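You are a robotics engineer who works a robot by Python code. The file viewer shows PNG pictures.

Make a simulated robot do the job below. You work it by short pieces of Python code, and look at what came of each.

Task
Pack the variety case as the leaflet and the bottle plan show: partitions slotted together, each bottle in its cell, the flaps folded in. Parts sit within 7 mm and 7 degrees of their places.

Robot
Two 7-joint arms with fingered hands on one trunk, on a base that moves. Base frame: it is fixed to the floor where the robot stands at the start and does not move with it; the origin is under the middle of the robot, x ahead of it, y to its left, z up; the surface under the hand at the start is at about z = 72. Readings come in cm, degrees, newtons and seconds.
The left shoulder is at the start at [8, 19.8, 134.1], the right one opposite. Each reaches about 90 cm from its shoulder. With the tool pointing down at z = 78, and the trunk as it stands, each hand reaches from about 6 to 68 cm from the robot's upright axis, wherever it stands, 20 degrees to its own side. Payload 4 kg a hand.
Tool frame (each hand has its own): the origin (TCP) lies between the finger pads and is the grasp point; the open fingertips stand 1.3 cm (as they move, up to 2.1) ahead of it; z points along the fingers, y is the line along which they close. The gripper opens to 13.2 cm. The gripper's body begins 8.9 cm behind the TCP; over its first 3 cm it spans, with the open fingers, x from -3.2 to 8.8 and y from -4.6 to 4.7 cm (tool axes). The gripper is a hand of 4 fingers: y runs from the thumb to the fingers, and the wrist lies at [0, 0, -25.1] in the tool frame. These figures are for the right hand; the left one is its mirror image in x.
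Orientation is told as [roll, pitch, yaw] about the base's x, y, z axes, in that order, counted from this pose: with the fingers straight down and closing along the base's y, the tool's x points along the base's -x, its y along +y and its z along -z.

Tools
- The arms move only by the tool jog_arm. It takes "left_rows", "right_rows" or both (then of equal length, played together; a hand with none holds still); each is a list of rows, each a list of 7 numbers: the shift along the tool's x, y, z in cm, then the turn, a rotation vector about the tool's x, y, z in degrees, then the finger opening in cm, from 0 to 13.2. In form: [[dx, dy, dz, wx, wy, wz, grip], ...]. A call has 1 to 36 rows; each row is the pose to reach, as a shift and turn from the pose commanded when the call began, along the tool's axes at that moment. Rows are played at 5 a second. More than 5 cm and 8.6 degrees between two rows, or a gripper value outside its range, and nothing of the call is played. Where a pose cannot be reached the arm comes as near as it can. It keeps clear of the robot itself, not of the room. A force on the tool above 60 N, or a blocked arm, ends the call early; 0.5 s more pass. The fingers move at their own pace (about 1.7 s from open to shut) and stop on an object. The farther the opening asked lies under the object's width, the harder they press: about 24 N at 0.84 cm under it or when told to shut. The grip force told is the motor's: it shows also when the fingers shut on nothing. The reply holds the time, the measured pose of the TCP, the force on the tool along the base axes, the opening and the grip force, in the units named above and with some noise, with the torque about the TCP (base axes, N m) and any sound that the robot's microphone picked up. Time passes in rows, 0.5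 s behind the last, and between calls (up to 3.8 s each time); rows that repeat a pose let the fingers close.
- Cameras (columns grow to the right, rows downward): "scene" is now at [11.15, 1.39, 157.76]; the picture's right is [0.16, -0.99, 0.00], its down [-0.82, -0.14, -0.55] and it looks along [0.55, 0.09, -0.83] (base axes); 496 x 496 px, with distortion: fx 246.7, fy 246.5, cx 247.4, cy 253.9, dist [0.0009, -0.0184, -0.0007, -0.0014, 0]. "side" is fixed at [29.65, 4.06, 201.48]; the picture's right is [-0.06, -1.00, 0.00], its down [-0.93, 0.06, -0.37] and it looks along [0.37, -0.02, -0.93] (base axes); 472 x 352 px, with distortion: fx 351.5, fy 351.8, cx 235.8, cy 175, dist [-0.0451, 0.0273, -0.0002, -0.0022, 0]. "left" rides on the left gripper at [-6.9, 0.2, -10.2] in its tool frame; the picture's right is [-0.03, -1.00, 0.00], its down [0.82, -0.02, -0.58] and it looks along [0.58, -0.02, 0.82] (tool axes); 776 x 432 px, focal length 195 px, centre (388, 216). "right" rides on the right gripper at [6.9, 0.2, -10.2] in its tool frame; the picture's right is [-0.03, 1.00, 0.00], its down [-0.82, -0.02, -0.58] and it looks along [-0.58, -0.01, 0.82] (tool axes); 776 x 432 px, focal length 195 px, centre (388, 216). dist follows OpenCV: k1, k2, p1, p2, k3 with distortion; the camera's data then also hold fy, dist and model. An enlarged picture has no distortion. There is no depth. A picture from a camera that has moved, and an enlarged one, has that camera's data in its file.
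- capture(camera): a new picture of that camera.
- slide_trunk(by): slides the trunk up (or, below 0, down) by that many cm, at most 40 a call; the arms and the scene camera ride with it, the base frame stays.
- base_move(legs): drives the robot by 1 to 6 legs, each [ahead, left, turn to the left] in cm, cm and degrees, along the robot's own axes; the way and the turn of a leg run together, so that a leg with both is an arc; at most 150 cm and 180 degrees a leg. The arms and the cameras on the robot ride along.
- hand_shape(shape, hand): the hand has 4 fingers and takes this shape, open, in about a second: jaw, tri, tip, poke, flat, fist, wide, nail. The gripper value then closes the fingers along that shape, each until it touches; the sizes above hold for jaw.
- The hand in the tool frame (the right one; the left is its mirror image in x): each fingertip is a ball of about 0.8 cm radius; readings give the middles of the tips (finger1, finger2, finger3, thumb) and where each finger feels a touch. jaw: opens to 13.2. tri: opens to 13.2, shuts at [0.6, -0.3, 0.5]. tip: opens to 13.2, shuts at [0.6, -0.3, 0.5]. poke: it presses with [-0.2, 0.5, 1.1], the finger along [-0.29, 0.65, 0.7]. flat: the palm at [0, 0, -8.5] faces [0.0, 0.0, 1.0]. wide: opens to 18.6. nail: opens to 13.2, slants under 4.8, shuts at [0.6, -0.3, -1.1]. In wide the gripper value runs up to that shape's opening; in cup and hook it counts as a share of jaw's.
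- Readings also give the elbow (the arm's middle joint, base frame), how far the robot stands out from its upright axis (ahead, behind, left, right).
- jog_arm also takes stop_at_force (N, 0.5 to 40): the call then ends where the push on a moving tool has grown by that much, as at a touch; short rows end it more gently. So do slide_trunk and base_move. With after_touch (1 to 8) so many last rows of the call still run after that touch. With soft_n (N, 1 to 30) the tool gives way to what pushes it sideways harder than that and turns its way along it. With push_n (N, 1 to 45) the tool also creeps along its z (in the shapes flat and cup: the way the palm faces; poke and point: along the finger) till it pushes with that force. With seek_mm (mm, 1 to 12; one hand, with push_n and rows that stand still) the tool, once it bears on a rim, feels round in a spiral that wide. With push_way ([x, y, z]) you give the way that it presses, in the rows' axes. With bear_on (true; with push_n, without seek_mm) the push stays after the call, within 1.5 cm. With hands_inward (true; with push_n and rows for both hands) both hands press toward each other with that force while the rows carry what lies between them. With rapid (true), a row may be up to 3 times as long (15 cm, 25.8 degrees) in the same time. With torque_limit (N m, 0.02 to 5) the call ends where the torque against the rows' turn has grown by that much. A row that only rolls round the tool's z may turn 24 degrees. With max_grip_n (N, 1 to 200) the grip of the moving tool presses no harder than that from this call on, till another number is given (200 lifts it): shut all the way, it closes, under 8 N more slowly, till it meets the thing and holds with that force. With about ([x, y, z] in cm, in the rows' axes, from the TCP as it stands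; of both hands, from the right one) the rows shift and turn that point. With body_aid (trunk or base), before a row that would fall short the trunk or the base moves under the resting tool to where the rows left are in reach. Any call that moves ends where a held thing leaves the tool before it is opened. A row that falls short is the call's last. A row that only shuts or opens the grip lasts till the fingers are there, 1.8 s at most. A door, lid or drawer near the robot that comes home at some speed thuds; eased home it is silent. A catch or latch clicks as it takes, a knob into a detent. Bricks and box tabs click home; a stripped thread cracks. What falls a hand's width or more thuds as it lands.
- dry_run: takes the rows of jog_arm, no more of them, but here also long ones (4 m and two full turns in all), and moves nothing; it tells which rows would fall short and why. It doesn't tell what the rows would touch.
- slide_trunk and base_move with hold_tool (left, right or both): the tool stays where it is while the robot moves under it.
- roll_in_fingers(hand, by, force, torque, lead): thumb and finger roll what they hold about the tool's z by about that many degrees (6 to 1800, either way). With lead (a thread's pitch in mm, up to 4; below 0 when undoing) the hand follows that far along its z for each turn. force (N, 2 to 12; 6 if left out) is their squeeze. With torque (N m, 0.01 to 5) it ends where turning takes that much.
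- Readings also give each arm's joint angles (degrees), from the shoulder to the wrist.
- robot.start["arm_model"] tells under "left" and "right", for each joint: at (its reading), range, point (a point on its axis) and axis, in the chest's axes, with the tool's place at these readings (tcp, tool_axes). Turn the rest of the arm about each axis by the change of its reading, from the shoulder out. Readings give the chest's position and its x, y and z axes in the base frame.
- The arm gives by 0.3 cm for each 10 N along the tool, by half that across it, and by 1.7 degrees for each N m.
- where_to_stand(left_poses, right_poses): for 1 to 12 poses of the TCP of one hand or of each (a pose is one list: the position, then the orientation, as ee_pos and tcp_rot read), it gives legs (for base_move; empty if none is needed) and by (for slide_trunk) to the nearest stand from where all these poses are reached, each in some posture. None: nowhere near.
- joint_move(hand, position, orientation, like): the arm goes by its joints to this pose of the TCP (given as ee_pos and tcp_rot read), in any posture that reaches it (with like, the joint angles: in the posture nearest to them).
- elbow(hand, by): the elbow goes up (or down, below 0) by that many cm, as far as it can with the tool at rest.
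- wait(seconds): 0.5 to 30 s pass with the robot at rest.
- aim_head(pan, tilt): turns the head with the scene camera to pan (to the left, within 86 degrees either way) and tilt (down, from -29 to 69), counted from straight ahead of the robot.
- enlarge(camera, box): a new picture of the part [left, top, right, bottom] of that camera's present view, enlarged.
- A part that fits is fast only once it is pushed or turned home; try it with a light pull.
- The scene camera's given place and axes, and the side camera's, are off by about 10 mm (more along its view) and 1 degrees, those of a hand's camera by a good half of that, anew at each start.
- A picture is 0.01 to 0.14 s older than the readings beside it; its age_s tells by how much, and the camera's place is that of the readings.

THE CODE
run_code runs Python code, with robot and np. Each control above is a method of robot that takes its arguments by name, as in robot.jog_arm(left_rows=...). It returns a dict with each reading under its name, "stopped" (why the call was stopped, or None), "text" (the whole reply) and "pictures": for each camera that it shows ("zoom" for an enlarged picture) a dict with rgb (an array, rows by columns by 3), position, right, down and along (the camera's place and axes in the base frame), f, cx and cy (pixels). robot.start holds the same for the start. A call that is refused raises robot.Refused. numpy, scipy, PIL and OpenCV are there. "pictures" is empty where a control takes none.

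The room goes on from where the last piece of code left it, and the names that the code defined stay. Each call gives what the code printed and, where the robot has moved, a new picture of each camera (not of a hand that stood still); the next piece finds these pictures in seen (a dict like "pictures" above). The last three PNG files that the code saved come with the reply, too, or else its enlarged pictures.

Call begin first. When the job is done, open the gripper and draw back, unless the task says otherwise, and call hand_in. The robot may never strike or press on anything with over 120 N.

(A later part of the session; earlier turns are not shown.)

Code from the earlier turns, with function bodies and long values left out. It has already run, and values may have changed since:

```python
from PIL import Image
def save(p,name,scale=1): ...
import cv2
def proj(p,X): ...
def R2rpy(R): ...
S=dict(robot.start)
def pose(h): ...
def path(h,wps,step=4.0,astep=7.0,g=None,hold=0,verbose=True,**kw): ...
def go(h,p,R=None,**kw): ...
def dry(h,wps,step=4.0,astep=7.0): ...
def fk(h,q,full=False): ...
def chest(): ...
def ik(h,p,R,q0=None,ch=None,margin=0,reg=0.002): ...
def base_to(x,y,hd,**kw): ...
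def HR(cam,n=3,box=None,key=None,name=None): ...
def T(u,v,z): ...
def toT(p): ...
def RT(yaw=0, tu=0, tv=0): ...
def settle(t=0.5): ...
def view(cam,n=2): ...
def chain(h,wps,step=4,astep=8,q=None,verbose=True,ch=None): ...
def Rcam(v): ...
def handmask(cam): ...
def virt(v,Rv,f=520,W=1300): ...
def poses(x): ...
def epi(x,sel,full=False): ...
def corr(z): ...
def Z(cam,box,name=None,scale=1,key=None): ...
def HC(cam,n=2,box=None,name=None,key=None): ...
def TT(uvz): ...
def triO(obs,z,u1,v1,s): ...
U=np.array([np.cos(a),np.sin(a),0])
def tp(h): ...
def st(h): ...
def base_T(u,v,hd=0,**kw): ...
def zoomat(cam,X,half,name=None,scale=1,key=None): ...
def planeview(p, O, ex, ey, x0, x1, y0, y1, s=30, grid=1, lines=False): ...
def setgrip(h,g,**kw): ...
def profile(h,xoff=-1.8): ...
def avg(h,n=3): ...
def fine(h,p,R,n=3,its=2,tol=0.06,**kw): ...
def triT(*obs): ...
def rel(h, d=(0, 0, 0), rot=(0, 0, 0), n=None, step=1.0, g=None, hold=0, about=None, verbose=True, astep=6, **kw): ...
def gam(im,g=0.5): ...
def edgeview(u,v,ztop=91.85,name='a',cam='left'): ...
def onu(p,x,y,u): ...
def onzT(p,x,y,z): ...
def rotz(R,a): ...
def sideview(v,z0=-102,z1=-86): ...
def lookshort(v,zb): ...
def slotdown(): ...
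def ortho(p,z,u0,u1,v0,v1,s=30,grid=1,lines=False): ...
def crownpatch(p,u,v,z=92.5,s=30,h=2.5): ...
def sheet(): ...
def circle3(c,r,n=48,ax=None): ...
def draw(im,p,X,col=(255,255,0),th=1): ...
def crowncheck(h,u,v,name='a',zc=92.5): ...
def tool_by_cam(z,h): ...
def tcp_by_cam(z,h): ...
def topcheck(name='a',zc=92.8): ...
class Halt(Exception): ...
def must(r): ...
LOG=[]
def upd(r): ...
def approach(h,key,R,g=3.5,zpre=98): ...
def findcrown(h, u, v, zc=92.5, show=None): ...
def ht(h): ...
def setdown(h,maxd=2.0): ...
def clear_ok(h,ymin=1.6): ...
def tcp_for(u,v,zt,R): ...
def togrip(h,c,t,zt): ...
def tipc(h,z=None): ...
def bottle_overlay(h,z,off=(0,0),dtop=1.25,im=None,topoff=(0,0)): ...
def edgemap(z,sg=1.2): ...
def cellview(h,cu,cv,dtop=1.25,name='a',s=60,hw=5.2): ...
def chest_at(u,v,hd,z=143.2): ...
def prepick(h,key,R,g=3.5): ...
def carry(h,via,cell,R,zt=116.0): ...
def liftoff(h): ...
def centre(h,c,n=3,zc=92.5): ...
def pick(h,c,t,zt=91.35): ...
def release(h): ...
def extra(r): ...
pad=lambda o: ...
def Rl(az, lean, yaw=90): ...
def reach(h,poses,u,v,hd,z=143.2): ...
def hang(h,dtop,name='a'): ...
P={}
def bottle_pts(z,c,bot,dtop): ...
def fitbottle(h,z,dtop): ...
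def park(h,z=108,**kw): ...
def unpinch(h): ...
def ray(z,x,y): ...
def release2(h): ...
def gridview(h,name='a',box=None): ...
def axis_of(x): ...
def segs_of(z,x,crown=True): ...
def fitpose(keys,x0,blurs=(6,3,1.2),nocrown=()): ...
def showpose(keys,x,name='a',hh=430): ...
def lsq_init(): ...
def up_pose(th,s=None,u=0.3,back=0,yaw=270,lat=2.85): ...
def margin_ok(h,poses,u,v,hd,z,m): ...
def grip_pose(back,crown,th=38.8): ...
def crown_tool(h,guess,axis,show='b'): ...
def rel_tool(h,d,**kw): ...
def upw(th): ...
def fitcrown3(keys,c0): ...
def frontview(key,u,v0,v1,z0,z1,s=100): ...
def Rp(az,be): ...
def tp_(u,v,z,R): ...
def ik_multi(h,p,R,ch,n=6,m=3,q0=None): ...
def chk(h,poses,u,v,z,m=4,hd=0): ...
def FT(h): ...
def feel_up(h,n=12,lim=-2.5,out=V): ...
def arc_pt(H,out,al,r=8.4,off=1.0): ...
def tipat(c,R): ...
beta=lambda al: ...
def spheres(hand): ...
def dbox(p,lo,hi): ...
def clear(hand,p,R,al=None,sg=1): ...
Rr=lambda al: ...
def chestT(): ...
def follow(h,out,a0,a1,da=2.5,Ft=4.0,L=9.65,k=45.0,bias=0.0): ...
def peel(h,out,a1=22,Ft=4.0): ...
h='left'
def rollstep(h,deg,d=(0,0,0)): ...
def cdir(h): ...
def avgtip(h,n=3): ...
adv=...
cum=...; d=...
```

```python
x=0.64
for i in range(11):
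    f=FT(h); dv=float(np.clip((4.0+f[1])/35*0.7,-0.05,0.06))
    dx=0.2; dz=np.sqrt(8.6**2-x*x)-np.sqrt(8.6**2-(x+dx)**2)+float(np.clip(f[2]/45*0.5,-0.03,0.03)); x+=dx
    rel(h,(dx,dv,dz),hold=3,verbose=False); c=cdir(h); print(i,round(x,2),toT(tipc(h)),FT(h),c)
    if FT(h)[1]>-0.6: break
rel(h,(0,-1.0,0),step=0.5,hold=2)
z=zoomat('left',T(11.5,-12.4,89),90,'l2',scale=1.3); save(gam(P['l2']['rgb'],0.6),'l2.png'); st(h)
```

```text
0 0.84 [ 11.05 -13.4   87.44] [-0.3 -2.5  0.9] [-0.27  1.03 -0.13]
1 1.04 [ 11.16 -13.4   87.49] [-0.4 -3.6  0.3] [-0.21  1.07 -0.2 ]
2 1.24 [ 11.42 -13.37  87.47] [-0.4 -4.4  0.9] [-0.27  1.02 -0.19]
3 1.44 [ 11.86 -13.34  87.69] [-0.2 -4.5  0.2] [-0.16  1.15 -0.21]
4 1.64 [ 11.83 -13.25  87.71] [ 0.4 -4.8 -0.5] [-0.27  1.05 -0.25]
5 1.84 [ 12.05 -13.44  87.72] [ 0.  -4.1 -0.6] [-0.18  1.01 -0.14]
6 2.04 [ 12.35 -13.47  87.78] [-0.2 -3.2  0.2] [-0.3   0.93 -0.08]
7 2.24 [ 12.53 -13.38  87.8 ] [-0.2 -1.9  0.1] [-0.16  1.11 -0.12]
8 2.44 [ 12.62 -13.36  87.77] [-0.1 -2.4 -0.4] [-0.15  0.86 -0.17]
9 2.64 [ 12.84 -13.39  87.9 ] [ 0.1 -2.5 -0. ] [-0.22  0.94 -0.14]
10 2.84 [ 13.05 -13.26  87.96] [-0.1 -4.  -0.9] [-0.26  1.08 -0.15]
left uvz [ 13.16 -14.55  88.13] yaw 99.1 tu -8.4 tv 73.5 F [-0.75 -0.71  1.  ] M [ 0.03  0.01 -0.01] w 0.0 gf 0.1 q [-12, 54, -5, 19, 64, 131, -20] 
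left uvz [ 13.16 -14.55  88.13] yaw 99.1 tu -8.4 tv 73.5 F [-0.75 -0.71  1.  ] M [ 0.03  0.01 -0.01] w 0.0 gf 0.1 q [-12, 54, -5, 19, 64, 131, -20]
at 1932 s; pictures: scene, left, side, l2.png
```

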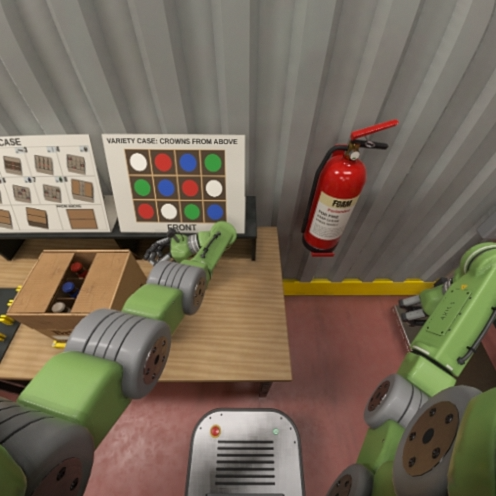

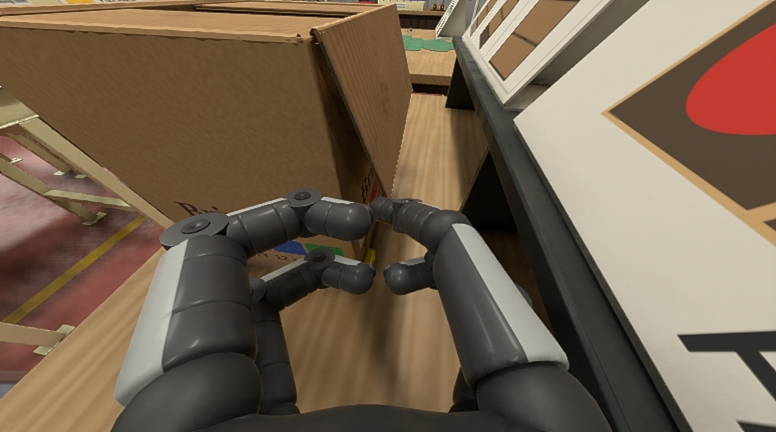

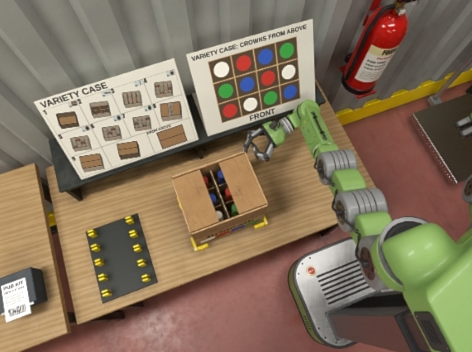

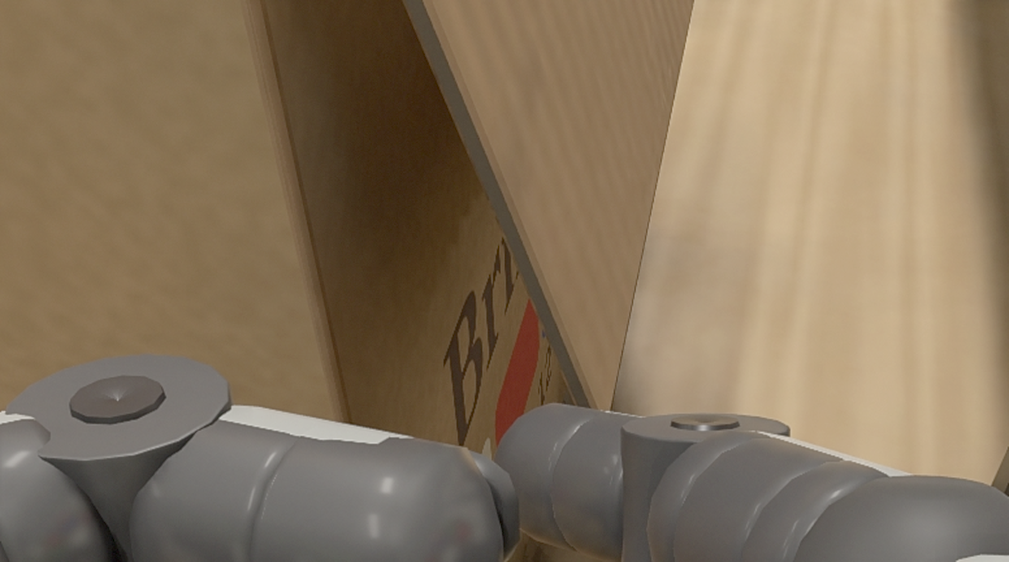

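```python
def Rr2(al): return Rl(np.interp(al,[0,40,90,180,270],[90,80,74,78,80]),np.interp(al,[0,90,180,270],[76,72,58,35]),np.interp(al,[0,45,90,180],[-25,-5,10,10]))
def rearpose(al,r=8.7):
    off=np.interp(al,[20,90,180,270],[1.6,0.9,0.8,0.85]); v=np.interp(al,[0,150,220],[-11.55,-11.3,-10.3])
    return tipat(arc_pt(T(9.98,v,96.0),U,al,r=r,off=off),Rr2(al))
als=list(range(18,270,15))+[268]
for al in als:
    p,R=rearpose(al); print(al,toT(p+0.5*R[:,2]),clear(h,p,R,al,1))
for z_ in (127,133): print(chk(h,[rearpose(a) for a in als],-45.7,-45.9,z_))
print(dry(h,[rearpose(a) for a in als]))
```

```text
18 [ 11.15 -11.52  87.23] {'shelf': (4.6, 'f'), 'board': (5.7, 'f'), 'case': (0.3, 'f'), 'table': (9.3, 'block'), 'flap': (-0.2, 'thumb')}
33 [ 13.49 -11.49  87.9 ] {'shelf': (2.3, 'f'), 'board': (4.1, 'f'), 'case': (0.1, 'f'), 'table': (10.0, 'block'), 'flap': (-0.2, 'thumb')}
48 [ 15.56 -11.47  89.2 ] {'shelf': (1.7, 'f'), 'board': (3.1, 'f'), 'case': (0.7, 'f'), 'table': (11.3, 'block'), 'flap': (-0.2, 'thumb')}
63 [ 17.2  -11.44  91.01] {'shelf': (3.5, 'f'), 'board': (2.5, 'f'), 'case': (1.1, 'f'), 'table': (13.3, 'block'), 'flap': (-0.3, 'thumb')}
78 [ 18.28 -11.42  93.19] {'shelf': (5.7, 'f'), 'board': (2.7, 'f'), 'case': (1.2, 'f'), 'table': (15.6, 'block'), 'flap': (-0.3, 'thumb')}
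93 [ 18.72 -11.39  95.56] {'shelf': (8.3, 'f'), 'board': (3.5, 'f'), 'case': (1.9, 'f'), 'table': (18.2, 'block'), 'flap': (-0.4, 'thumb')}
108 [ 18.53 -11.37  97.85] {'shelf': (10.8, 'block'), 'board': (4.6, 'f'), 'case': (2.6, 'f'), 'table': (21.0, 'block'), 'flap': (-0.4, 'thumb')}
123 [ 17.75 -11.34 100.01] {'shelf': (13.2, 'f'), 'board': (6.2, 'f'), 'case': (3.7, 'f'), 'table': (23.4, 'f'), 'flap': (-0.2, 'thumb')}
138 [ 16.43 -11.32 101.9 ] {'shelf': (15.3, 'f'), 'board': (8.2, 'f'), 'case': (5.1, 'f'), 'table': (25.4, 'f'), 'flap': (0.1, 'thumb')}
153 [ 14.67 -11.26 103.37] {'shelf': (17.2, 'f'), 'board': (10.4, 'f'), 'case': (6.3, 'f'), 'table': (27.1, 'f'), 'flap': (0.4, 'thumb')}
168 [ 12.58 -11.04 104.34] {'shelf': (18.9, 'f'), 'board': (12.7, 'f'), 'case': (7.3, 'f'), 'table': (28.2, 'f'), 'flap': (0.8, 'thumb')}
183 [ 10.33 -10.83 104.73] {'shelf': (20.2, 'f'), 'board': (14.9, 'f'), 'case': (7.9, 'f'), 'table': (28.8, 'f'), 'flap': (1.1, 'thumb')}
198 [  8.06 -10.61 104.52] {'shelf': (21.2, 'f'), 'board': (17.0, 'f'), 'case': (7.9, 'f'), 'table': (28.9, 'f'), 'flap': (1.4, 'f')}
213 [  5.93 -10.4  103.74] {'shelf': (21.8, 'f'), 'board': (18.7, 'f'), 'case': (7.4, 'f'), 'table': (28.4, 'f'), 'flap': (1.2, 'f')}
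228 [  4.07 -10.3  102.44] {'shelf': (22.0, 'f'), 'board': (19.9, 'f'), 'case': (6.4, 'f'), 'table': (27.4, 'f'), 'flap': (1.3, 'f')}
243 [  2.61 -10.3  100.69] {'shelf': (21.7, 'f'), 'board': (20.6, 'f'), 'case': (4.9, 'f'), 'table': (25.9, 'f'), 'flap': (1.6, 'f')}
258 [  1.65 -10.3   98.63] {'shelf': (20.8, 'f'), 'board': (20.7, 'f'), 'case': (3.2, 'f'), 'table': (24.2, 'f'), 'flap': (1.9, 'thumb')}
268 [  1.31 -10.3   97.15] {'shelf': (20.1, 'f'), 'board': (20.5, 'f'), 'case': (1.9, 'f'), 'table': (22.9, 'f'), 'flap': (1.8, 'thumb')}
(0.0, [[-12, 12, 40, 27, 68, 116, -43], [-11, 13, 38, 29, 70, 110, -36], [-11, 15, 37, 31, 72, 107, -32], [-10, 16, 38, 32, 74, 105, -29], [-10, 15, 40, 35, 75, 104, -28], [-10, 14, 43, 38, 77, 104, -29], [-9, 13, 47, 39, 78, 107, -35], [-9, 11, 52, 41, 78, 110, -41], [-9, 9, 57, 43, 78, 114, -46], [-9, 5, 62, 45, 77, 119, -52], [-8, 1, 67, 48, 77, 123, -57], [-7, -4, 72, 51, 76, 127, -61], [-6, -10, 77, 54, 77, 131, -66], [-5, -15, 80, 57, 78, 134, -69], [-3, -19, 82, 60, 80, 137, -71], [-1, -23, 83, 62, 83, 139, -72], [1, -25, 82, 65, 87, 139, -72], [2, -25, 81, 65, 90, 139, -71]])
(0.0, [[-12, 24, 22, 22, 70, 111, -30], [-12, 24, 21, 24, 72, 106, -24], [-11, 25, 21, 27, 73, 103, -20], [-10, 24, 23, 29, 75, 101, -18], [-10, 22, 26, 33, 76, 100, -18], [-10, 19, 31, 37, 77, 100, -20], [-9, 17, 36, 40, 79, 103, -26], [-9, 14, 41, 43, 80, 106, -32], [-9, 10, 46, 46, 80, 110, -39], [-9, 6, 51, 49, 80, 115, -45], [-8, 1, 56, 53, 80, 119, -50], [-7, -4, 61, 56, 80, 122, -54], [-6, -10, 65, 60, 81, 126, -58], [-5, -15, 68, 64, 83, 129, -61], [-3, -19, 69, 67, 86, 131, -63], [-1, -22, 70, 69, 89, 132, -63], [1, -23, 68, 71, 93, 132, -63], [2, -23, 67, 72, 96, 131, -63]])
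every row is in reach
left fingertips at the last pose, as now bent (base frame): [[68.7, -3.8, 101.2], [69.7, -6.6, 99.2], [71.8, -6.0, 99.4], [69.9, -2.7, 97.1]]
at 1932 s; pictures: scene, side
```

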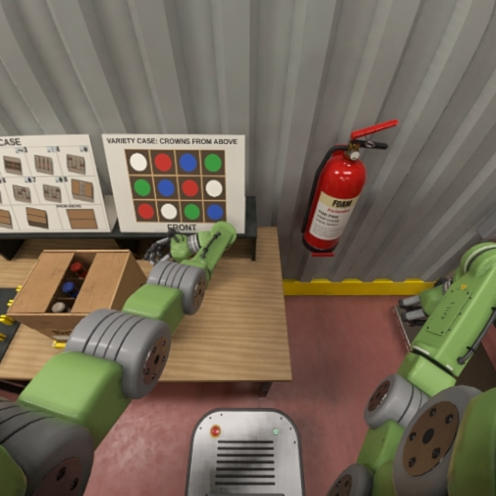

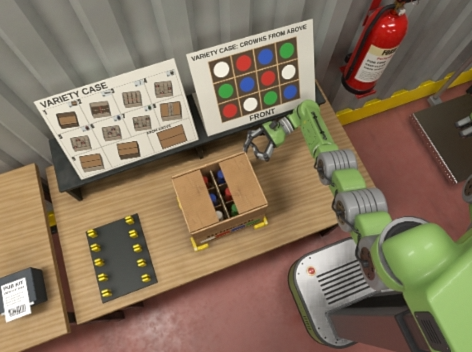

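```python
def Rr2(al): return Rl(np.interp(al,[0,30,55,90,180,270],[92,87,78,74,78,80]),np.interp(al,[0,90,180,270],[76,72,58,35]),np.interp(al,[0,45,90,180],[-25,-8,10,10]))
for al in (18,26,33,40,48,55): print(al,clear(h,*rearpose(al),al,1))
Ra=Rr2(18)
must(path(h,[tp_(11.05,-14.2,87.2,Ra)],step=0.7,astep=4,hold=2))
r=path(h,[tp_(11.0,-11.55,87.2,Ra)],step=0.4,hold=3,stop_at_force=2.5); print(toT(tipc(h)),FT(h),S.get('left_touch'))
if not r['stopped']:
    r=path(h,[rearpose(a) for a in range(22,63,4)],step=1.0,hold=3,stop_at_force=3); print(toT(tipc(h)),FT(h),S.get('left_touch'))
```

```text
18 {'shelf': (4.2, 'f'), 'board': (5.3, 'f'), 'case': (0.5, 'f'), 'table': (9.3, 'block'), 'flap': (-0.3, 'thumb')}
26 {'shelf': (2.9, 'f'), 'board': (4.4, 'f'), 'case': (0.4, 'f'), 'table': (9.6, 'block'), 'flap': (-0.3, 'thumb')}
33 {'shelf': (1.9, 'f'), 'board': (3.7, 'f'), 'case': (0.3, 'f'), 'table': (10.0, 'block'), 'flap': (-0.3, 'thumb')}
40 {'shelf': (1.3, 'f'), 'board': (3.3, 'f'), 'case': (0.5, 'f'), 'table': (10.5, 'block'), 'flap': (-0.3, 'thumb')}
48 {'shelf': (1.4, 'f'), 'board': (2.9, 'f'), 'case': (0.8, 'f'), 'table': (11.4, 'block'), 'flap': (-0.2, 'thumb')}
55 {'shelf': (2.3, 'f'), 'board': (2.8, 'f'), 'case': (0.8, 'f'), 'table': (12.2, 'block'), 'flap': (-0.2, 'thumb')}
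left uvz [ 11.01 -14.64  87.3 ] yaw 36.3 tu 0.7 tv 75.4 F [-0.6   0.08  0.6 ] M [ 0.02 -0.01  0.02] w 0.0 gf 0.1 q [-14, 25, 12, 48, 60, 128, -55] 
left uvz [ 11.02 -12.16  87.43] yaw 37.2 tu 1.2 tv 74.9 F [-0.34 -2.09 -0.3 ] M [-0.    0.02 -0.01] w 0.0 gf 0.2 q [-11, 22, 13, 52, 63, 124, -55] 
[ 11.03 -11.68  87.3 ] [ 0.1 -1.4 -0.2] [None, None, None, [-1.03, -1.61, -0.27]]
left uvz [ 15.49 -11.89  89.34] yaw 57.6 tu 9.5 tv 71.0 F [-1.52  0.16 -0.3 ] M [ 0.02  0.04 -0.06] w 0.0 gf 0.1 q [-10, 23, 13, 55, 70, 111, -43] stopped in row 9 (left hand): the force on the tool changed by as much as was asked; the commanded pose now lies on the row's line, as far along as the tool got
   >> left joints allow a turn about the tool's z of: [150.0, -210.0] | stops so far: 2 | stopped in row 9 (left hand): the force on the tool changed by as much as was asked; the commanded pose now lies on the row's line, as far along as the tool got
[ 15.57 -11.42  89.2 ] [ 0.1 -1.4 -0.2] [None, None, [1.71, -6.7, -4.57], None]
at 1939 s; pictures: scene, left, side
```

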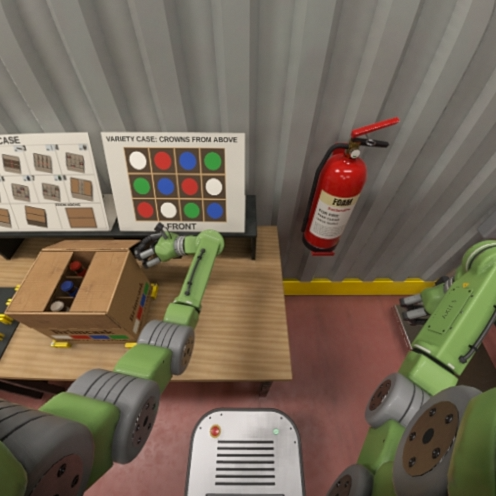

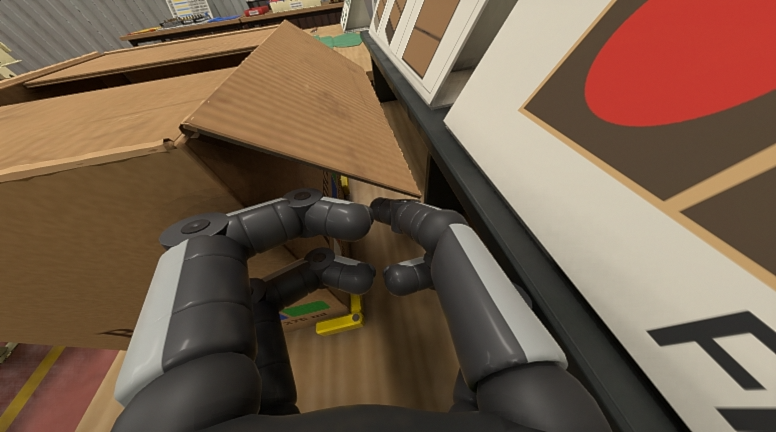

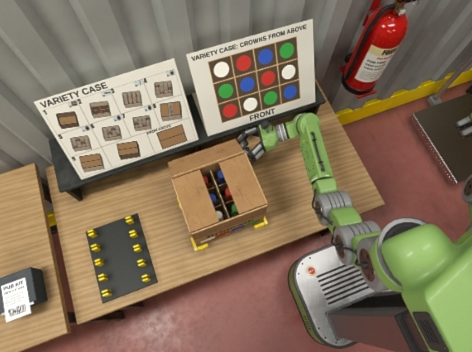

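```python
p,R=pose(h); print('touch at',toT(p+R@np.array([1.71,-6.7,-4.57])))
rel(h,(-0.4,0,0.3),step=0.5,hold=3); print(FT(h),S.get('left_touch'))
c=dict(robot.capture(camera='left')['pictures']['left']); P['c1']=c
im=Image.fromarray(gam(c['rgb'],0.6)).resize((1552,864),Image.LANCZOS); a=np.array(im)
for (u,z,col) in ((21.3,86.3,(255,0,0)),(20.3,86.3,(255,255,0)),(23.3,86.3,(0,255,0)),(23.3+0.44*6,92,(0,255,255))):
    for v in np.arange(-18,10,1.0):
        X=T(u,v,z)
        if (X-c['position'])@c['along']>1:
            q=proj(c,X)[0]*2; cv2.circle(a,(int(q[0]),int(q[1])),2,col,-1)
save(a,'l1.png')
```

```text
touch at [ 20.97 -18.01  88.25]
left uvz [ 15.19 -11.86  89.56] yaw 58.8 tu 9.6 tv 71.1 F [ 0.51 -0.37 -0.6 ] M [-0.01  0.    0.03] w 0.0 gf 0.1 q [-10, 22, 13, 56, 70, 111, -43] 
[-0.4 -0.3  0.4] None
at 1939 s; pictures: scene, side, l1.png
```

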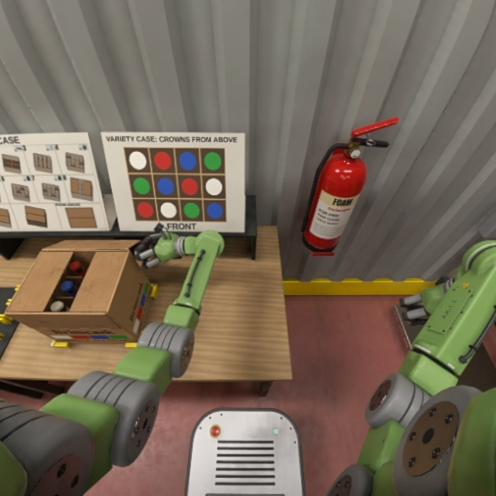

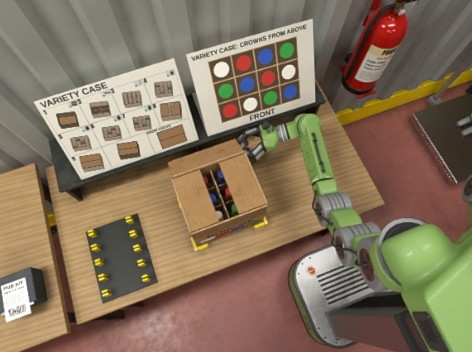

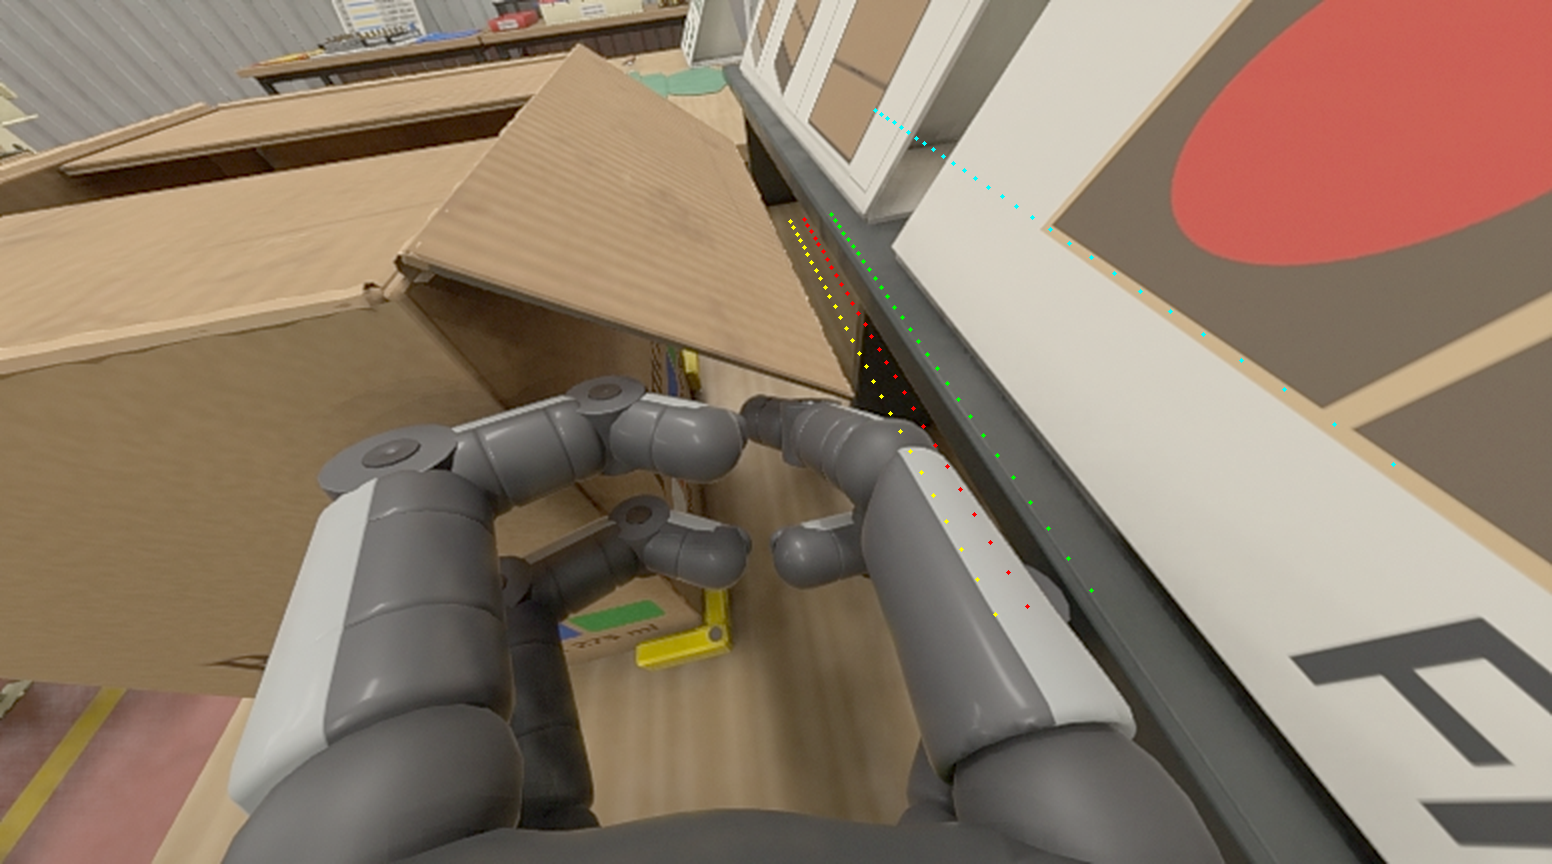

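```python
def ray_(z,px):
    d=z['along']+(px[0]-z['cx'])/z['f']*z['right']+(px[1]-z['cy'])/z['f']*z['down']; return np.array(z['position'],float),d/np.linalg.norm(d)
def tri_(rs):
    A=sum(np.eye(3)-np.outer(d,d) for o,d in rs); b=sum((np.eye(3)-np.outer(d,d))@o for o,d in rs); X=np.linalg.solve(A,b)
    return X,[round(float(np.linalg.norm(np.cross(X-o,d))),2) for o,d in rs]
for k in ('along','right','down','position'): c[k]=np.array(c[k],float)
X,e=tri_([ray_(P['l1'],(918,78)),ray_(c,(893/2,246/2))]); print(toT(X),e)
zs=zoomat('side',X,40,'s1',scale=1.5); a=gam(zs['rgb'],0.7).copy(); q=proj(zs,X)[0]; cv2.circle(a,(int(q[0]),int(q[1])),4,(255,0,0),-1); save(a,'s1.png')
zc=zoomat('scene',X,40,'s2',scale=1.5); a=gam(zc['rgb'],0.7).copy(); q=proj(zc,X)[0]; cv2.circle(a,(int(q[0]),int(q[1])),4,(255,0,0),-1); save(a,'s2.png')
```

```text
[23.05 -2.7  89.46] [0.23, 0.23]
at 1939 s; pictures: s1.png, s2.png
```

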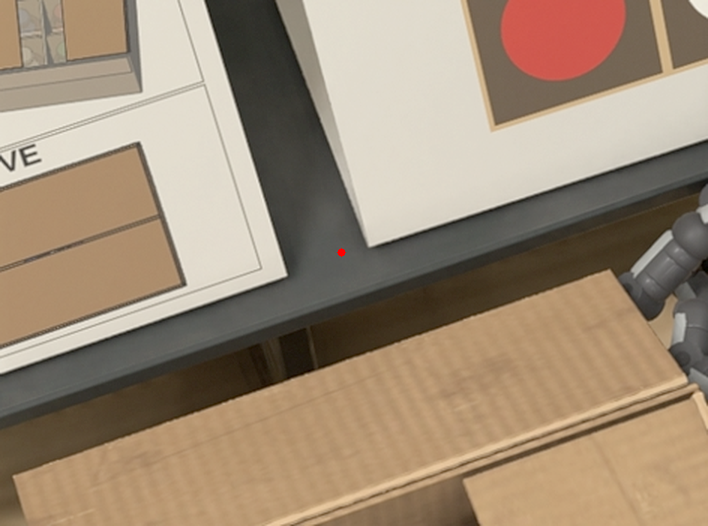

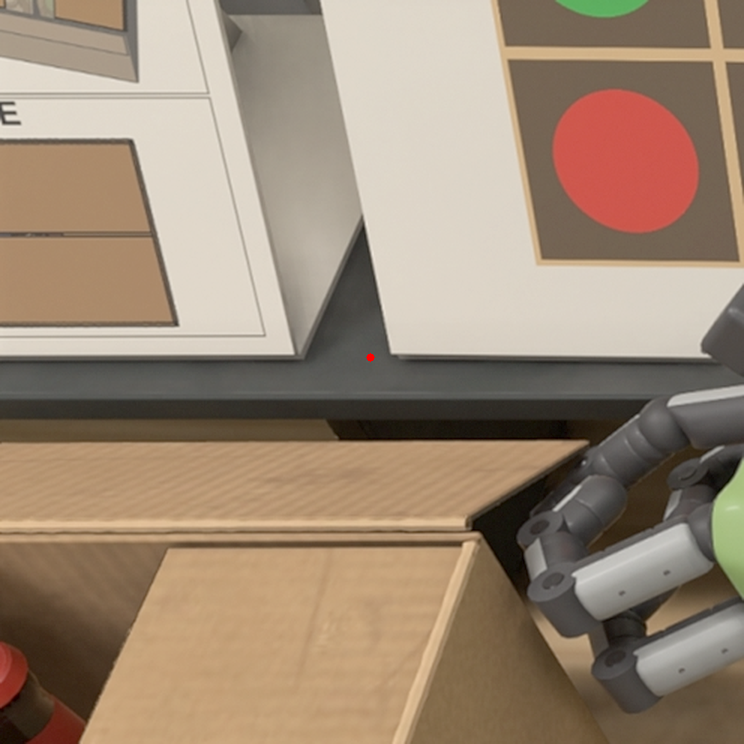

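```python
def clear(hand,p,R,al=None,sg=1):
    out={}
    for c_,r,nm in spheres(hand):
        q=toT(p+R@c_); ds={'shelf':dbox(q,(20.9,-50.5,87),(45,50,89.4)),'board':((22.7+(q[2]-89.3)*0.44)-q[0])*0.915 if q[2]>88 else 9,'case':dbox(q,(-10.1,-12.9,72),(10.0,12.8,96.1)),'table':q[2]-75}
        if al is not None:
            a=np.radians(al); du=sg*(q[0]-0.2)-9.75; dz=q[2]-96.0; ds['flap']=dbox(np.array([du*np.sin(a)-dz*np.cos(a),q[1],du*np.cos(a)+dz*np.sin(a)]),(0,-12.4,0),(9.7,12.3,0.35))
        for k,d in ds.items():
            if k not in out or d-r<out[k][0]: out[k]=(round(float(d-r),1),nm)
    return out
def Rr2(al): return Rl(np.interp(al,[0,30,50,65,90,180,270],[92,87,80,74,72,78,80]),np.interp(al,[0,90,180,270],[76,72,58,35]),np.interp(al,[0,45,90,180],[-25,-8,10,10]))
def rearpose(al):
    r=np.interp(al,[50,62,100,140],[8.0,7.2,7.2,8.4]); off=np.interp(al,[20,90,180,270],[1.6,0.9,0.8,0.85]); v=np.interp(al,[0,60,150,220],[-11.55,-11.5,-11.2,-10.3])
    return tipat(arc_pt(T(9.98,v,96.0),U,al,r=r,off=off),Rr2(al))
print('now',toT(tipc(h)),clear(h,*pose(h)))
for al in (53,58,63,70,80,90,100,115,130,145): p,R=rearpose(al); print(al,toT(p+0.5*R[:,2]),clear(h,p,R,al,1))
```

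```text
now [ 15.28 -11.38  89.42] {'shelf': (0.1, 'f'), 'board': (1.4, 'f'), 'case': (0.6, 'f'), 'table': (11.6, 'block')}
53 [ 15.45 -11.51  90.29] {'shelf': (0.1, 'f'), 'board': (1.8, 'f'), 'case': (0.7, 'f'), 'table': (12.5, 'block'), 'flap': (-0.2, 'thumb')}
58 [ 15.67 -11.5   91.01] {'shelf': (0.6, 'f'), 'board': (2.1, 'f'), 'case': (0.5, 'f'), 'table': (13.2, 'block'), 'flap': (-0.2, 'thumb')}
63 [ 15.86 -11.49  91.69] {'shelf': (1.4, 'f'), 'board': (2.4, 'f'), 'case': (0.3, 'f'), 'table': (14.0, 'block'), 'flap': (-0.2, 'thumb')}
70 [ 16.37 -11.47  92.5 ] {'shelf': (2.3, 'f'), 'board': (2.5, 'f'), 'case': (0.4, 'f'), 'table': (14.8, 'block'), 'flap': (-0.2, 'thumb')}
80 [ 16.9  -11.43  93.76] {'shelf': (3.6, 'f'), 'board': (2.7, 'f'), 'case': (0.6, 'f'), 'table': (16.2, 'block'), 'flap': (-0.3, 'thumb')}
90 [ 17.18 -11.4   95.1 ] {'shelf': (5.0, 'f'), 'board': (3.1, 'f'), 'case': (1.2, 'f'), 'table': (17.7, 'block'), 'flap': (-0.4, 'thumb')}
100 [ 17.22 -11.37  96.37] {'shelf': (6.3, 'f'), 'board': (3.6, 'f'), 'case': (1.8, 'f'), 'table': (19.3, 'block'), 'flap': (-0.4, 'thumb')}
115 [ 17.28 -11.32  98.44] {'shelf': (8.4, 'f'), 'board': (4.3, 'f'), 'case': (2.4, 'f'), 'table': (21.7, 'f'), 'flap': (-0.6, 'thumb')}
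130 [ 16.73 -11.27 100.55] {'shelf': (10.8, 'f'), 'board': (5.6, 'f'), 'case': (3.9, 'f'), 'table': (24.0, 'f'), 'flap': (-0.5, 'thumb')}
145 [ 15.49 -11.22 102.4 ] {'shelf': (12.9, 'f'), 'board': (7.5, 'f'), 'case': (5.4, 'f'), 'table': (26.0, 'f'), 'flap': (0.1, 'thumb')}
at 1939 s; pictures: none, as the robot has not moved
```

```python
r=path(h,[tp_(15.1,-11.45,90.7,Rr2(55))]+[rearpose(a) for a in (63,70,77,84,91,98,105,112,120,128)],step=1.0,hold=3,stop_at_force=3); print(toT(tipc(h)),FT(h),S.get('left_touch'))
```

```text
left uvz [ 16.22 -11.95  92.89] yaw 83.3 tu 15.9 tv 66.2 F [-0.53 -0.36  0.6 ] M [0.02 0.   0.03] w 0.0 gf 0.1 q [-10, 16, 18, 66, 75, 106, -42] stopped in row 6 (left hand): the force on the tool changed by as much as was asked; the commanded pose now lies on the row's line, as far along as the tool got
   >> left joints allow a turn about the tool's z of: [140.0, -210.0] | stops so far: 2 | stopped in row 6 (left hand): the force on the tool changed by as much as was asked; the commanded pose now lies on the row's line, as far along as the tool got
[ 16.36 -11.49  92.74] [-0.4 -0.3  0.4] None
at 1942 s; pictures: scene, left, side
```

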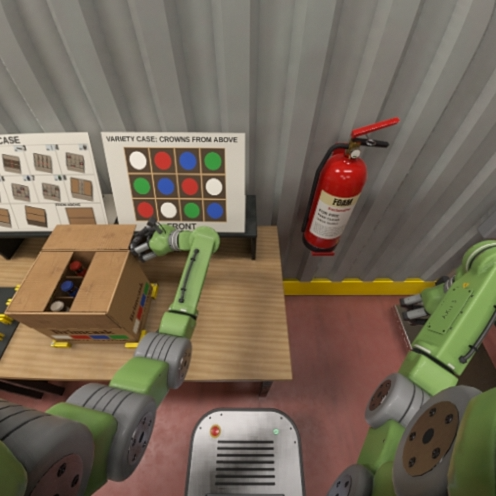

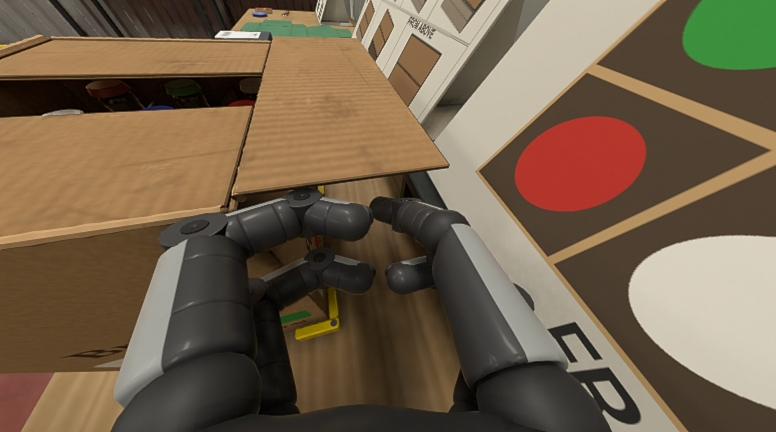

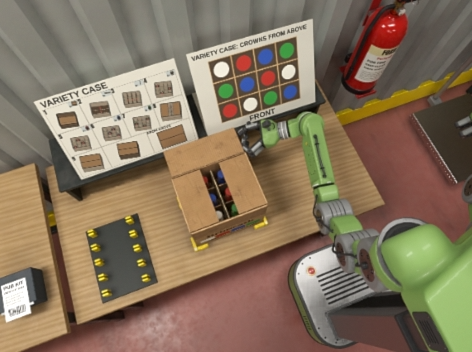

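```python
print(LOG[-1][:1500])
print('now',clear(h,*pose(h),88,1))
def Rr2(al): return Rl(np.interp(al,[70,90,130,180,270],[79,80,82,80,80]),np.interp(al,[0,90,180,270],[76,72,58,35]),np.interp(al,[0,45,90,180],[-25,-8,10,10]))
for al in (72,80,90,100,115,130,145,160,180): p,R=rearpose(al); print(al,toT(p+0.5*R[:,2]),clear(h,p,R,max(al,88),1),[ (round(float(toT(p+R@c_)[1]+r_),1)) for c_,r_,nm in spheres(h)[8:17]])
z=Z('left',[150,130,470,308],'l2',scale=1.3); save(gam(z['rgb'],0.6),'l2.png')
```

```text
clock: 1941.8
left_ee_pos: [84.71, 0.23, 92.89]
left_tcp_rot: [-9.5, -72.5, 100.7]
left_ft_force: [-0.4, -0.5, 0.6]
left_moment: [0.02, 0.01, 0.03]
left_width: 0.0
left_gripper_force: 0.1
left_shape: poke
left_fingertips: [[-1.72, 1.12, -3.28], [1.79, 1.16, -3.28], [1.76, -1.22, -3.29], [-0.01, 0.03, 0.59]]
left_joint angles: [-10.1, 16.2, 17.8, 66.0, 74.6, 105.7, -41.7]
left_elbow: [54.42, -27.24, 98.48]
right_ee_pos: [83.45, -82.86, 91.11]
right_tcp_rot: [-0.1, -0.1, 7.4]
right_ft_force: [-0.2, 0.1, -0.5]
right_moment: [0.02, 0.01, 0.01]
right_width: 0.0
right_gripper_force: 0.0
right_shape: poke
right_fingertips: [[1.79, 1.22, -3.3], [-1.84, 1.13, -3.29], [-1.85, -1.09, -3.26], [-0.02, -0.04, 0.49]]
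right_joint angles: [41.4, -26.9, 86.1, 56.6, 113.7, 155.3, -8.3]
right_elbow: [56.33, -70.72, 106.28]
left joints allow a turn about the tool's z of: [140.0, -210.0]
trunk travel left (down, up): [-67.7, 16.3]
robot x, y, heading: [35.63, -50.59, 16.9]
stands out: [67.5, 27.5, 36.2, 52.3]
chest position: [35.63, -50.7, 126.82]
chest axes: [[0.9569, 0.2903, -0.002], [-0.2903, 0.9569, 0.0005], [0.0021, 0.0001, 1.0]]
head pan, tilt: [0.1, 52.0]
stops so far: 2
stopped in row 6 (left hand): the force on the tool changed by as much as was asked; the commanded pose now lies on the row's line, as far along as the tool got
now {'shelf': (2.6, 'f'), 'board': (2.6, 'f'), 'case': (0.4, 'f'), 'table': (15.1, 'block'), 'flap': (0.2, 'f')}
72 [ 16.49 -11.46  92.75] {'shelf': (2.4, 'f'), 'board': (1.8, 'f'), 'case': (1.0, 'f'), 'table': (15.1, 'block'), 'flap': (0.6, 'f')} [-13.4, -13.2, -12.9, -12.9, -13.6, -14.3, -14.3, -16.2, -18.1]
80 [ 16.9  -11.43  93.76] {'shelf': (3.4, 'f'), 'board': (1.9, 'f'), 'case': (1.3, 'f'), 'table': (16.2, 'block'), 'flap': (-0.1, 'thumb')} [-13.4, -13.1, -12.9, -12.9, -13.7, -14.4, -14.4, -16.3, -18.1]
90 [ 17.18 -11.4   95.1 ] {'shelf': (4.8, 'f'), 'board': (2.2, 'f'), 'case': (1.9, 'f'), 'table': (17.7, 'block'), 'flap': (-0.5, 'thumb')} [-13.4, -13.2, -12.9, -12.9, -13.7, -14.5, -14.5, -16.4, -18.2]
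100 [ 17.22 -11.37  96.37] {'shelf': (6.2, 'f'), 'board': (2.7, 'f'), 'case': (2.8, 'f'), 'table': (19.3, 'block'), 'flap': (-0.6, 'thumb')} [-13.3, -13.1, -12.9, -12.9, -13.7, -14.5, -14.5, -16.3, -18.1]
115 [ 17.28 -11.32  98.44] {'shelf': (8.4, 'f'), 'board': (3.5, 'f'), 'case': (3.2, 'f'), 'table': (21.7, 'f'), 'flap': (-0.7, 'thumb')} [-13.2, -13.0, -12.8, -12.8, -13.6, -14.4, -14.4, -16.2, -17.9]
130 [ 16.73 -11.27 100.55] {'shelf': (10.7, 'f'), 'board': (4.8, 'f'), 'case': (4.4, 'f'), 'table': (24.0, 'f'), 'flap': (-0.4, 'thumb')} [-13.0, -12.8, -12.7, -12.7, -13.5, -14.3, -14.3, -16.0, -17.7]
145 [ 15.49 -11.22 102.4 ] {'shelf': (12.9, 'f'), 'board': (6.9, 'f'), 'case': (5.6, 'f'), 'table': (26.0, 'f'), 'flap': (0.2, 'thumb')} [-12.8, -12.6, -12.5, -12.5, -13.3, -14.1, -14.1, -15.8, -17.4]
160 [ 13.63 -11.07 103.61] {'shelf': (14.6, 'f'), 'board': (9.2, 'f'), 'case': (6.6, 'f'), 'table': (27.4, 'f'), 'flap': (0.6, 'thumb')} [-12.5, -12.4, -12.2, -12.2, -13.0, -13.7, -13.7, -15.4, -17.0]
180 [ 10.78 -10.81 104.4 ] {'shelf': (16.6, 'f'), 'board': (12.3, 'f'), 'case': (7.5, 'f'), 'table': (28.4, 'f'), 'flap': (1.0, 'thumb')} [-12.1, -11.9, -11.7, -11.7, -12.5, -13.2, -13.2, -14.8, -16.4]
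at 1942 s; pictures: l2.png
```

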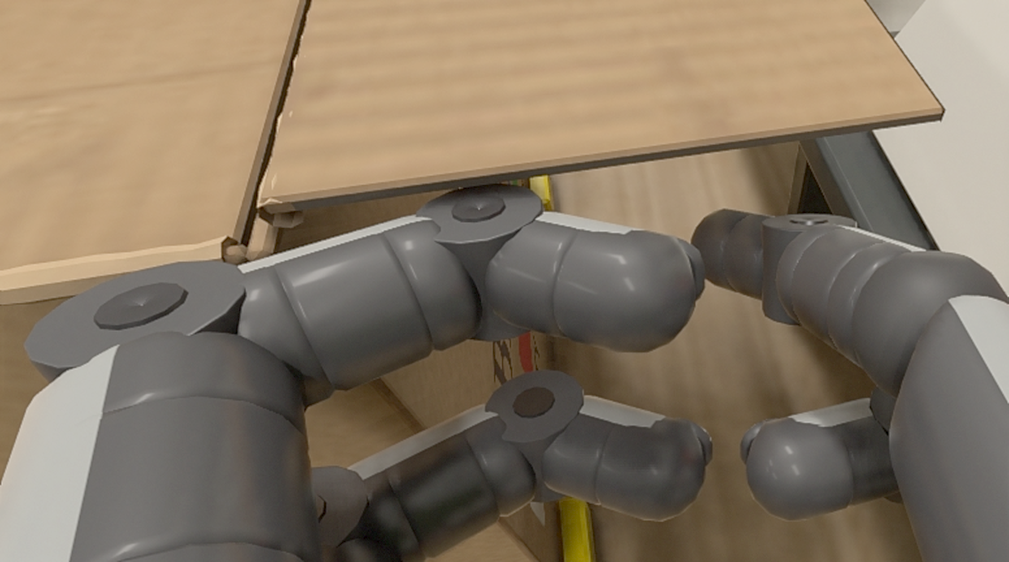

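```python
_sph=spheres
def spheres(hand):
    L=_sph(hand); sx=-1 if hand=='left' else 1
    for x,y in ((1.8,1),(-1.8,1),(-1.8,-1)):
        for dx in (-0.45,0.45):
            L.append((np.array([(x+dx)*sx,3.3*y,-3.1]),1.05,'j')); L.append((np.array([(x+dx)*sx,5.9*y,-5.2]),1.15,'k'))
    return L
def Rr2(al): return Rl(np.interp(al,[70,90,130,180,270],[81,82,86,84,80]),np.interp(al,[70,130,180,220,270],[81,79,68,54,35]),np.interp(al,[70,90,180],[5,10,10]))
def rearpose(al):
    r=np.interp(al,[70,100,140],[6.8,6.9,8.4]); off=np.interp(al,[20,90,180,270],[1.6,0.9,0.8,0.85]); v=np.interp(al,[70,150,190,230],[-11.65,-11.5,-11.2,-10.3])
    return tipat(arc_pt(T(9.98,v,96.0),U,al,r=r,off=off),Rr2(al))
als=(72,80,90,100,115,130,145,160,180,200,220,240,260)
print('now',clear(h,*pose(h),88,1))
for al in als: p,R=rearpose(al); print(al,toT(p+0.5*R[:,2]),clear(h,p,R,max(al,88),1),clear(h,p,R,max(al,88)+10,1)['flap'])
print(dry(h,[rearpose(a) for a in als]))
```

```text
now {'shelf': (2.1, 'k'), 'board': (2.3, 'k'), 'case': (0.4, 'k'), 'table': (15.1, 'block'), 'flap': (-0.2, 'j')}
72 [ 16.12 -11.65  92.87] {'shelf': (1.6, 'k'), 'board': (1.3, 'k'), 'case': (1.5, 'j'), 'table': (13.6, 'block'), 'flap': (1.0, 'j')} (1.1, 'j')
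80 [ 16.54 -11.63  93.83] {'shelf': (2.5, 'j'), 'board': (1.3, 'k'), 'case': (1.7, 'f'), 'table': (14.6, 'block'), 'flap': (0.2, 'thumb')} (0.9, 'j')
90 [ 16.85 -11.61  95.1 ] {'shelf': (3.7, 'j'), 'board': (1.6, 'k'), 'case': (2.0, 'f'), 'table': (16.0, 'block'), 'flap': (-0.1, 'thumb')} (0.5, 'thumb')
100 [ 16.93 -11.59  96.32] {'shelf': (4.8, 'block'), 'board': (1.9, 'k'), 'case': (2.6, 'k'), 'table': (17.3, 'block'), 'flap': (-0.2, 'thumb')} (0.6, 'thumb')
115 [ 17.11 -11.57  98.36] {'shelf': (6.2, 'block'), 'board': (2.4, 'k'), 'case': (3.2, 'f'), 'table': (19.4, 'block'), 'flap': (-0.2, 'thumb')} (1.1, 'thumb')
130 [ 16.68 -11.54 100.5 ] {'shelf': (8.2, 'block'), 'board': (3.5, 'k'), 'case': (3.9, 'j'), 'table': (21.6, 'block'), 'flap': (0.0, 'thumb')} (1.5, 'j')
145 [ 15.49 -11.51 102.4 ] {'shelf': (11.1, 'block'), 'board': (5.6, 'k'), 'case': (4.6, 'j'), 'table': (24.2, 'block'), 'flap': (0.4, 'thumb')} (1.4, 'f')
160 [ 13.63 -11.42 103.61] {'shelf': (13.3, 'j'), 'board': (8.0, 'k'), 'case': (5.4, 'j'), 'table': (26.0, 'j'), 'flap': (0.7, 'thumb')} (1.1, 'f')
180 [ 10.78 -11.27 104.4 ] {'shelf': (15.3, 'j'), 'board': (11.2, 'k'), 'case': (6.4, 'j'), 'table': (27.1, 'j'), 'flap': (1.1, 'thumb')} (1.0, 'j')
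200 [  7.87 -10.97 104.17] {'shelf': (17.0, 'k'), 'board': (14.1, 'k'), 'case': (6.6, 'j'), 'table': (27.4, 'j'), 'flap': (1.5, 'thumb')} (1.2, 'j')
220 [  5.21 -10.52 102.96] {'shelf': (17.8, 'k'), 'board': (16.4, 'k'), 'case': (5.9, 'j'), 'table': (26.8, 'j'), 'flap': (1.4, 'f')} (1.3, 'j')
240 [  3.12 -10.3  100.92] {'shelf': (18.0, 'k'), 'board': (17.8, 'k'), 'case': (4.4, 'j'), 'table': (25.3, 'j'), 'flap': (1.4, 'f')} (2.0, 'j')
260 [  1.85 -10.3   98.29] {'shelf': (17.4, 'k'), 'board': (18.1, 'k'), 'case': (2.4, 'j'), 'table': (23.3, 'j'), 'flap': (1.9, 'thumb')} (3.1, 'thumb')
every row is in reach
left fingertips at the last pose, as now bent (base frame): [[69.3, -3.8, 102.3], [70.3, -6.5, 100.1], [72.5, -5.9, 100.3], [70.5, -2.4, 98.3]]
at 1942 s; pictures: scene, side
```

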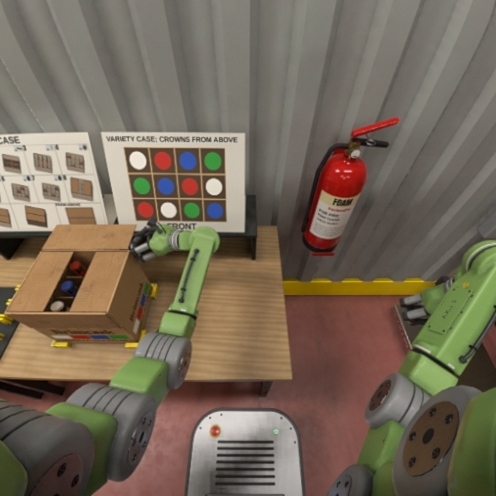

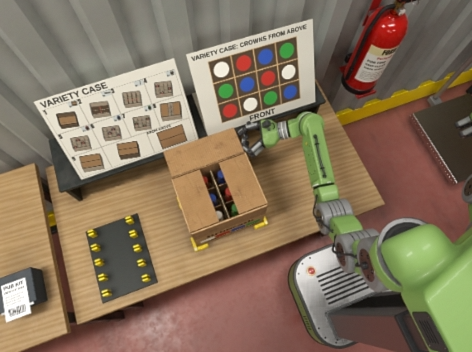

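```python
def rearpose(al):
    r=np.interp(al,[70,100,140],[6.0,6.2,8.4]); off=np.interp(al,[20,90,180,270],[1.6,0.9,0.8,0.85]); v=np.interp(al,[70,150,190,230],[-11.65,-11.5,-11.2,-10.3])
    return tipat(arc_pt(T(9.98,v,96.0),U,al,r=r,off=off),Rr2(al))
r=path(h,[tp_(15.7,-11.75,93.5,Rl(78,78,4))]+[rearpose(a) for a in (86,93,100,107,114,121,128,135,142,150)],step=1.0,astep=4,hold=3,stop_at_force=3); print(toT(tipc(h)),FT(h),S.get('left_touch'))
```

```text
left uvz [ 14.91 -11.78 102.97] yaw 118.5 tu 4.6 tv 74.2 F [ 0.41  0.29 -0.3 ] M [-0.    0.02  0.  ] w 0.0 gf 0.0 q [-11, 24, 24, 63, 58, 126, -53] 
[ 14.95 -11.3  102.84] [ 0.1  0.3 -0.3] None
at 1947 s; pictures: scene, left, side
```

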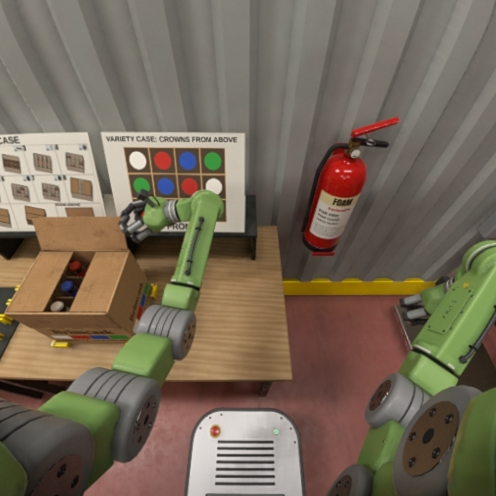

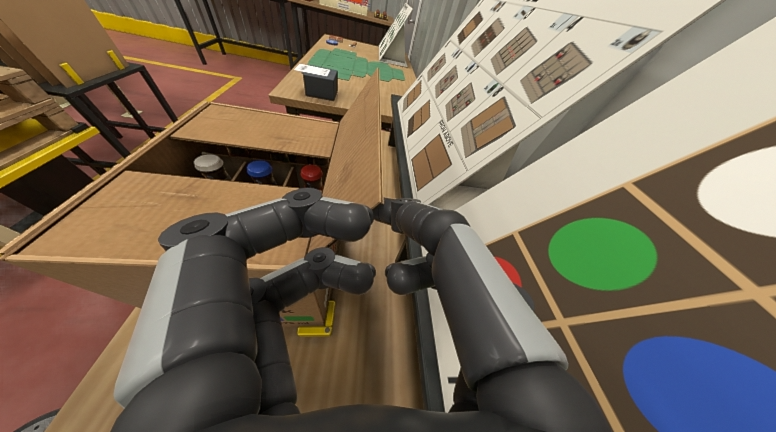

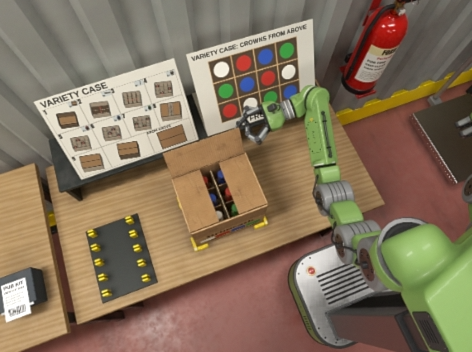

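```python
r=path(h,[rearpose(a) for a in range(157,256,7)],step=1.2,astep=4,hold=3,stop_at_force=3); print(toT(tipc(h)),FT(h),S.get('left_touch'))
```

```text
left uvz [  2.09 -10.92  99.45] yaw 94.1 tu 6.0 tv 39.9 F [-0.4  -0.61  0.6 ] M [-0.01 -0.04 -0.02] w 0.0 gf 0.0 q [-1, -7, 51, 89, 64, 159, -95] 
[  2.14 -10.6   99.07] [ 0.2 -0.4  0.2] None
at 1954 s; pictures: scene, left, side
```

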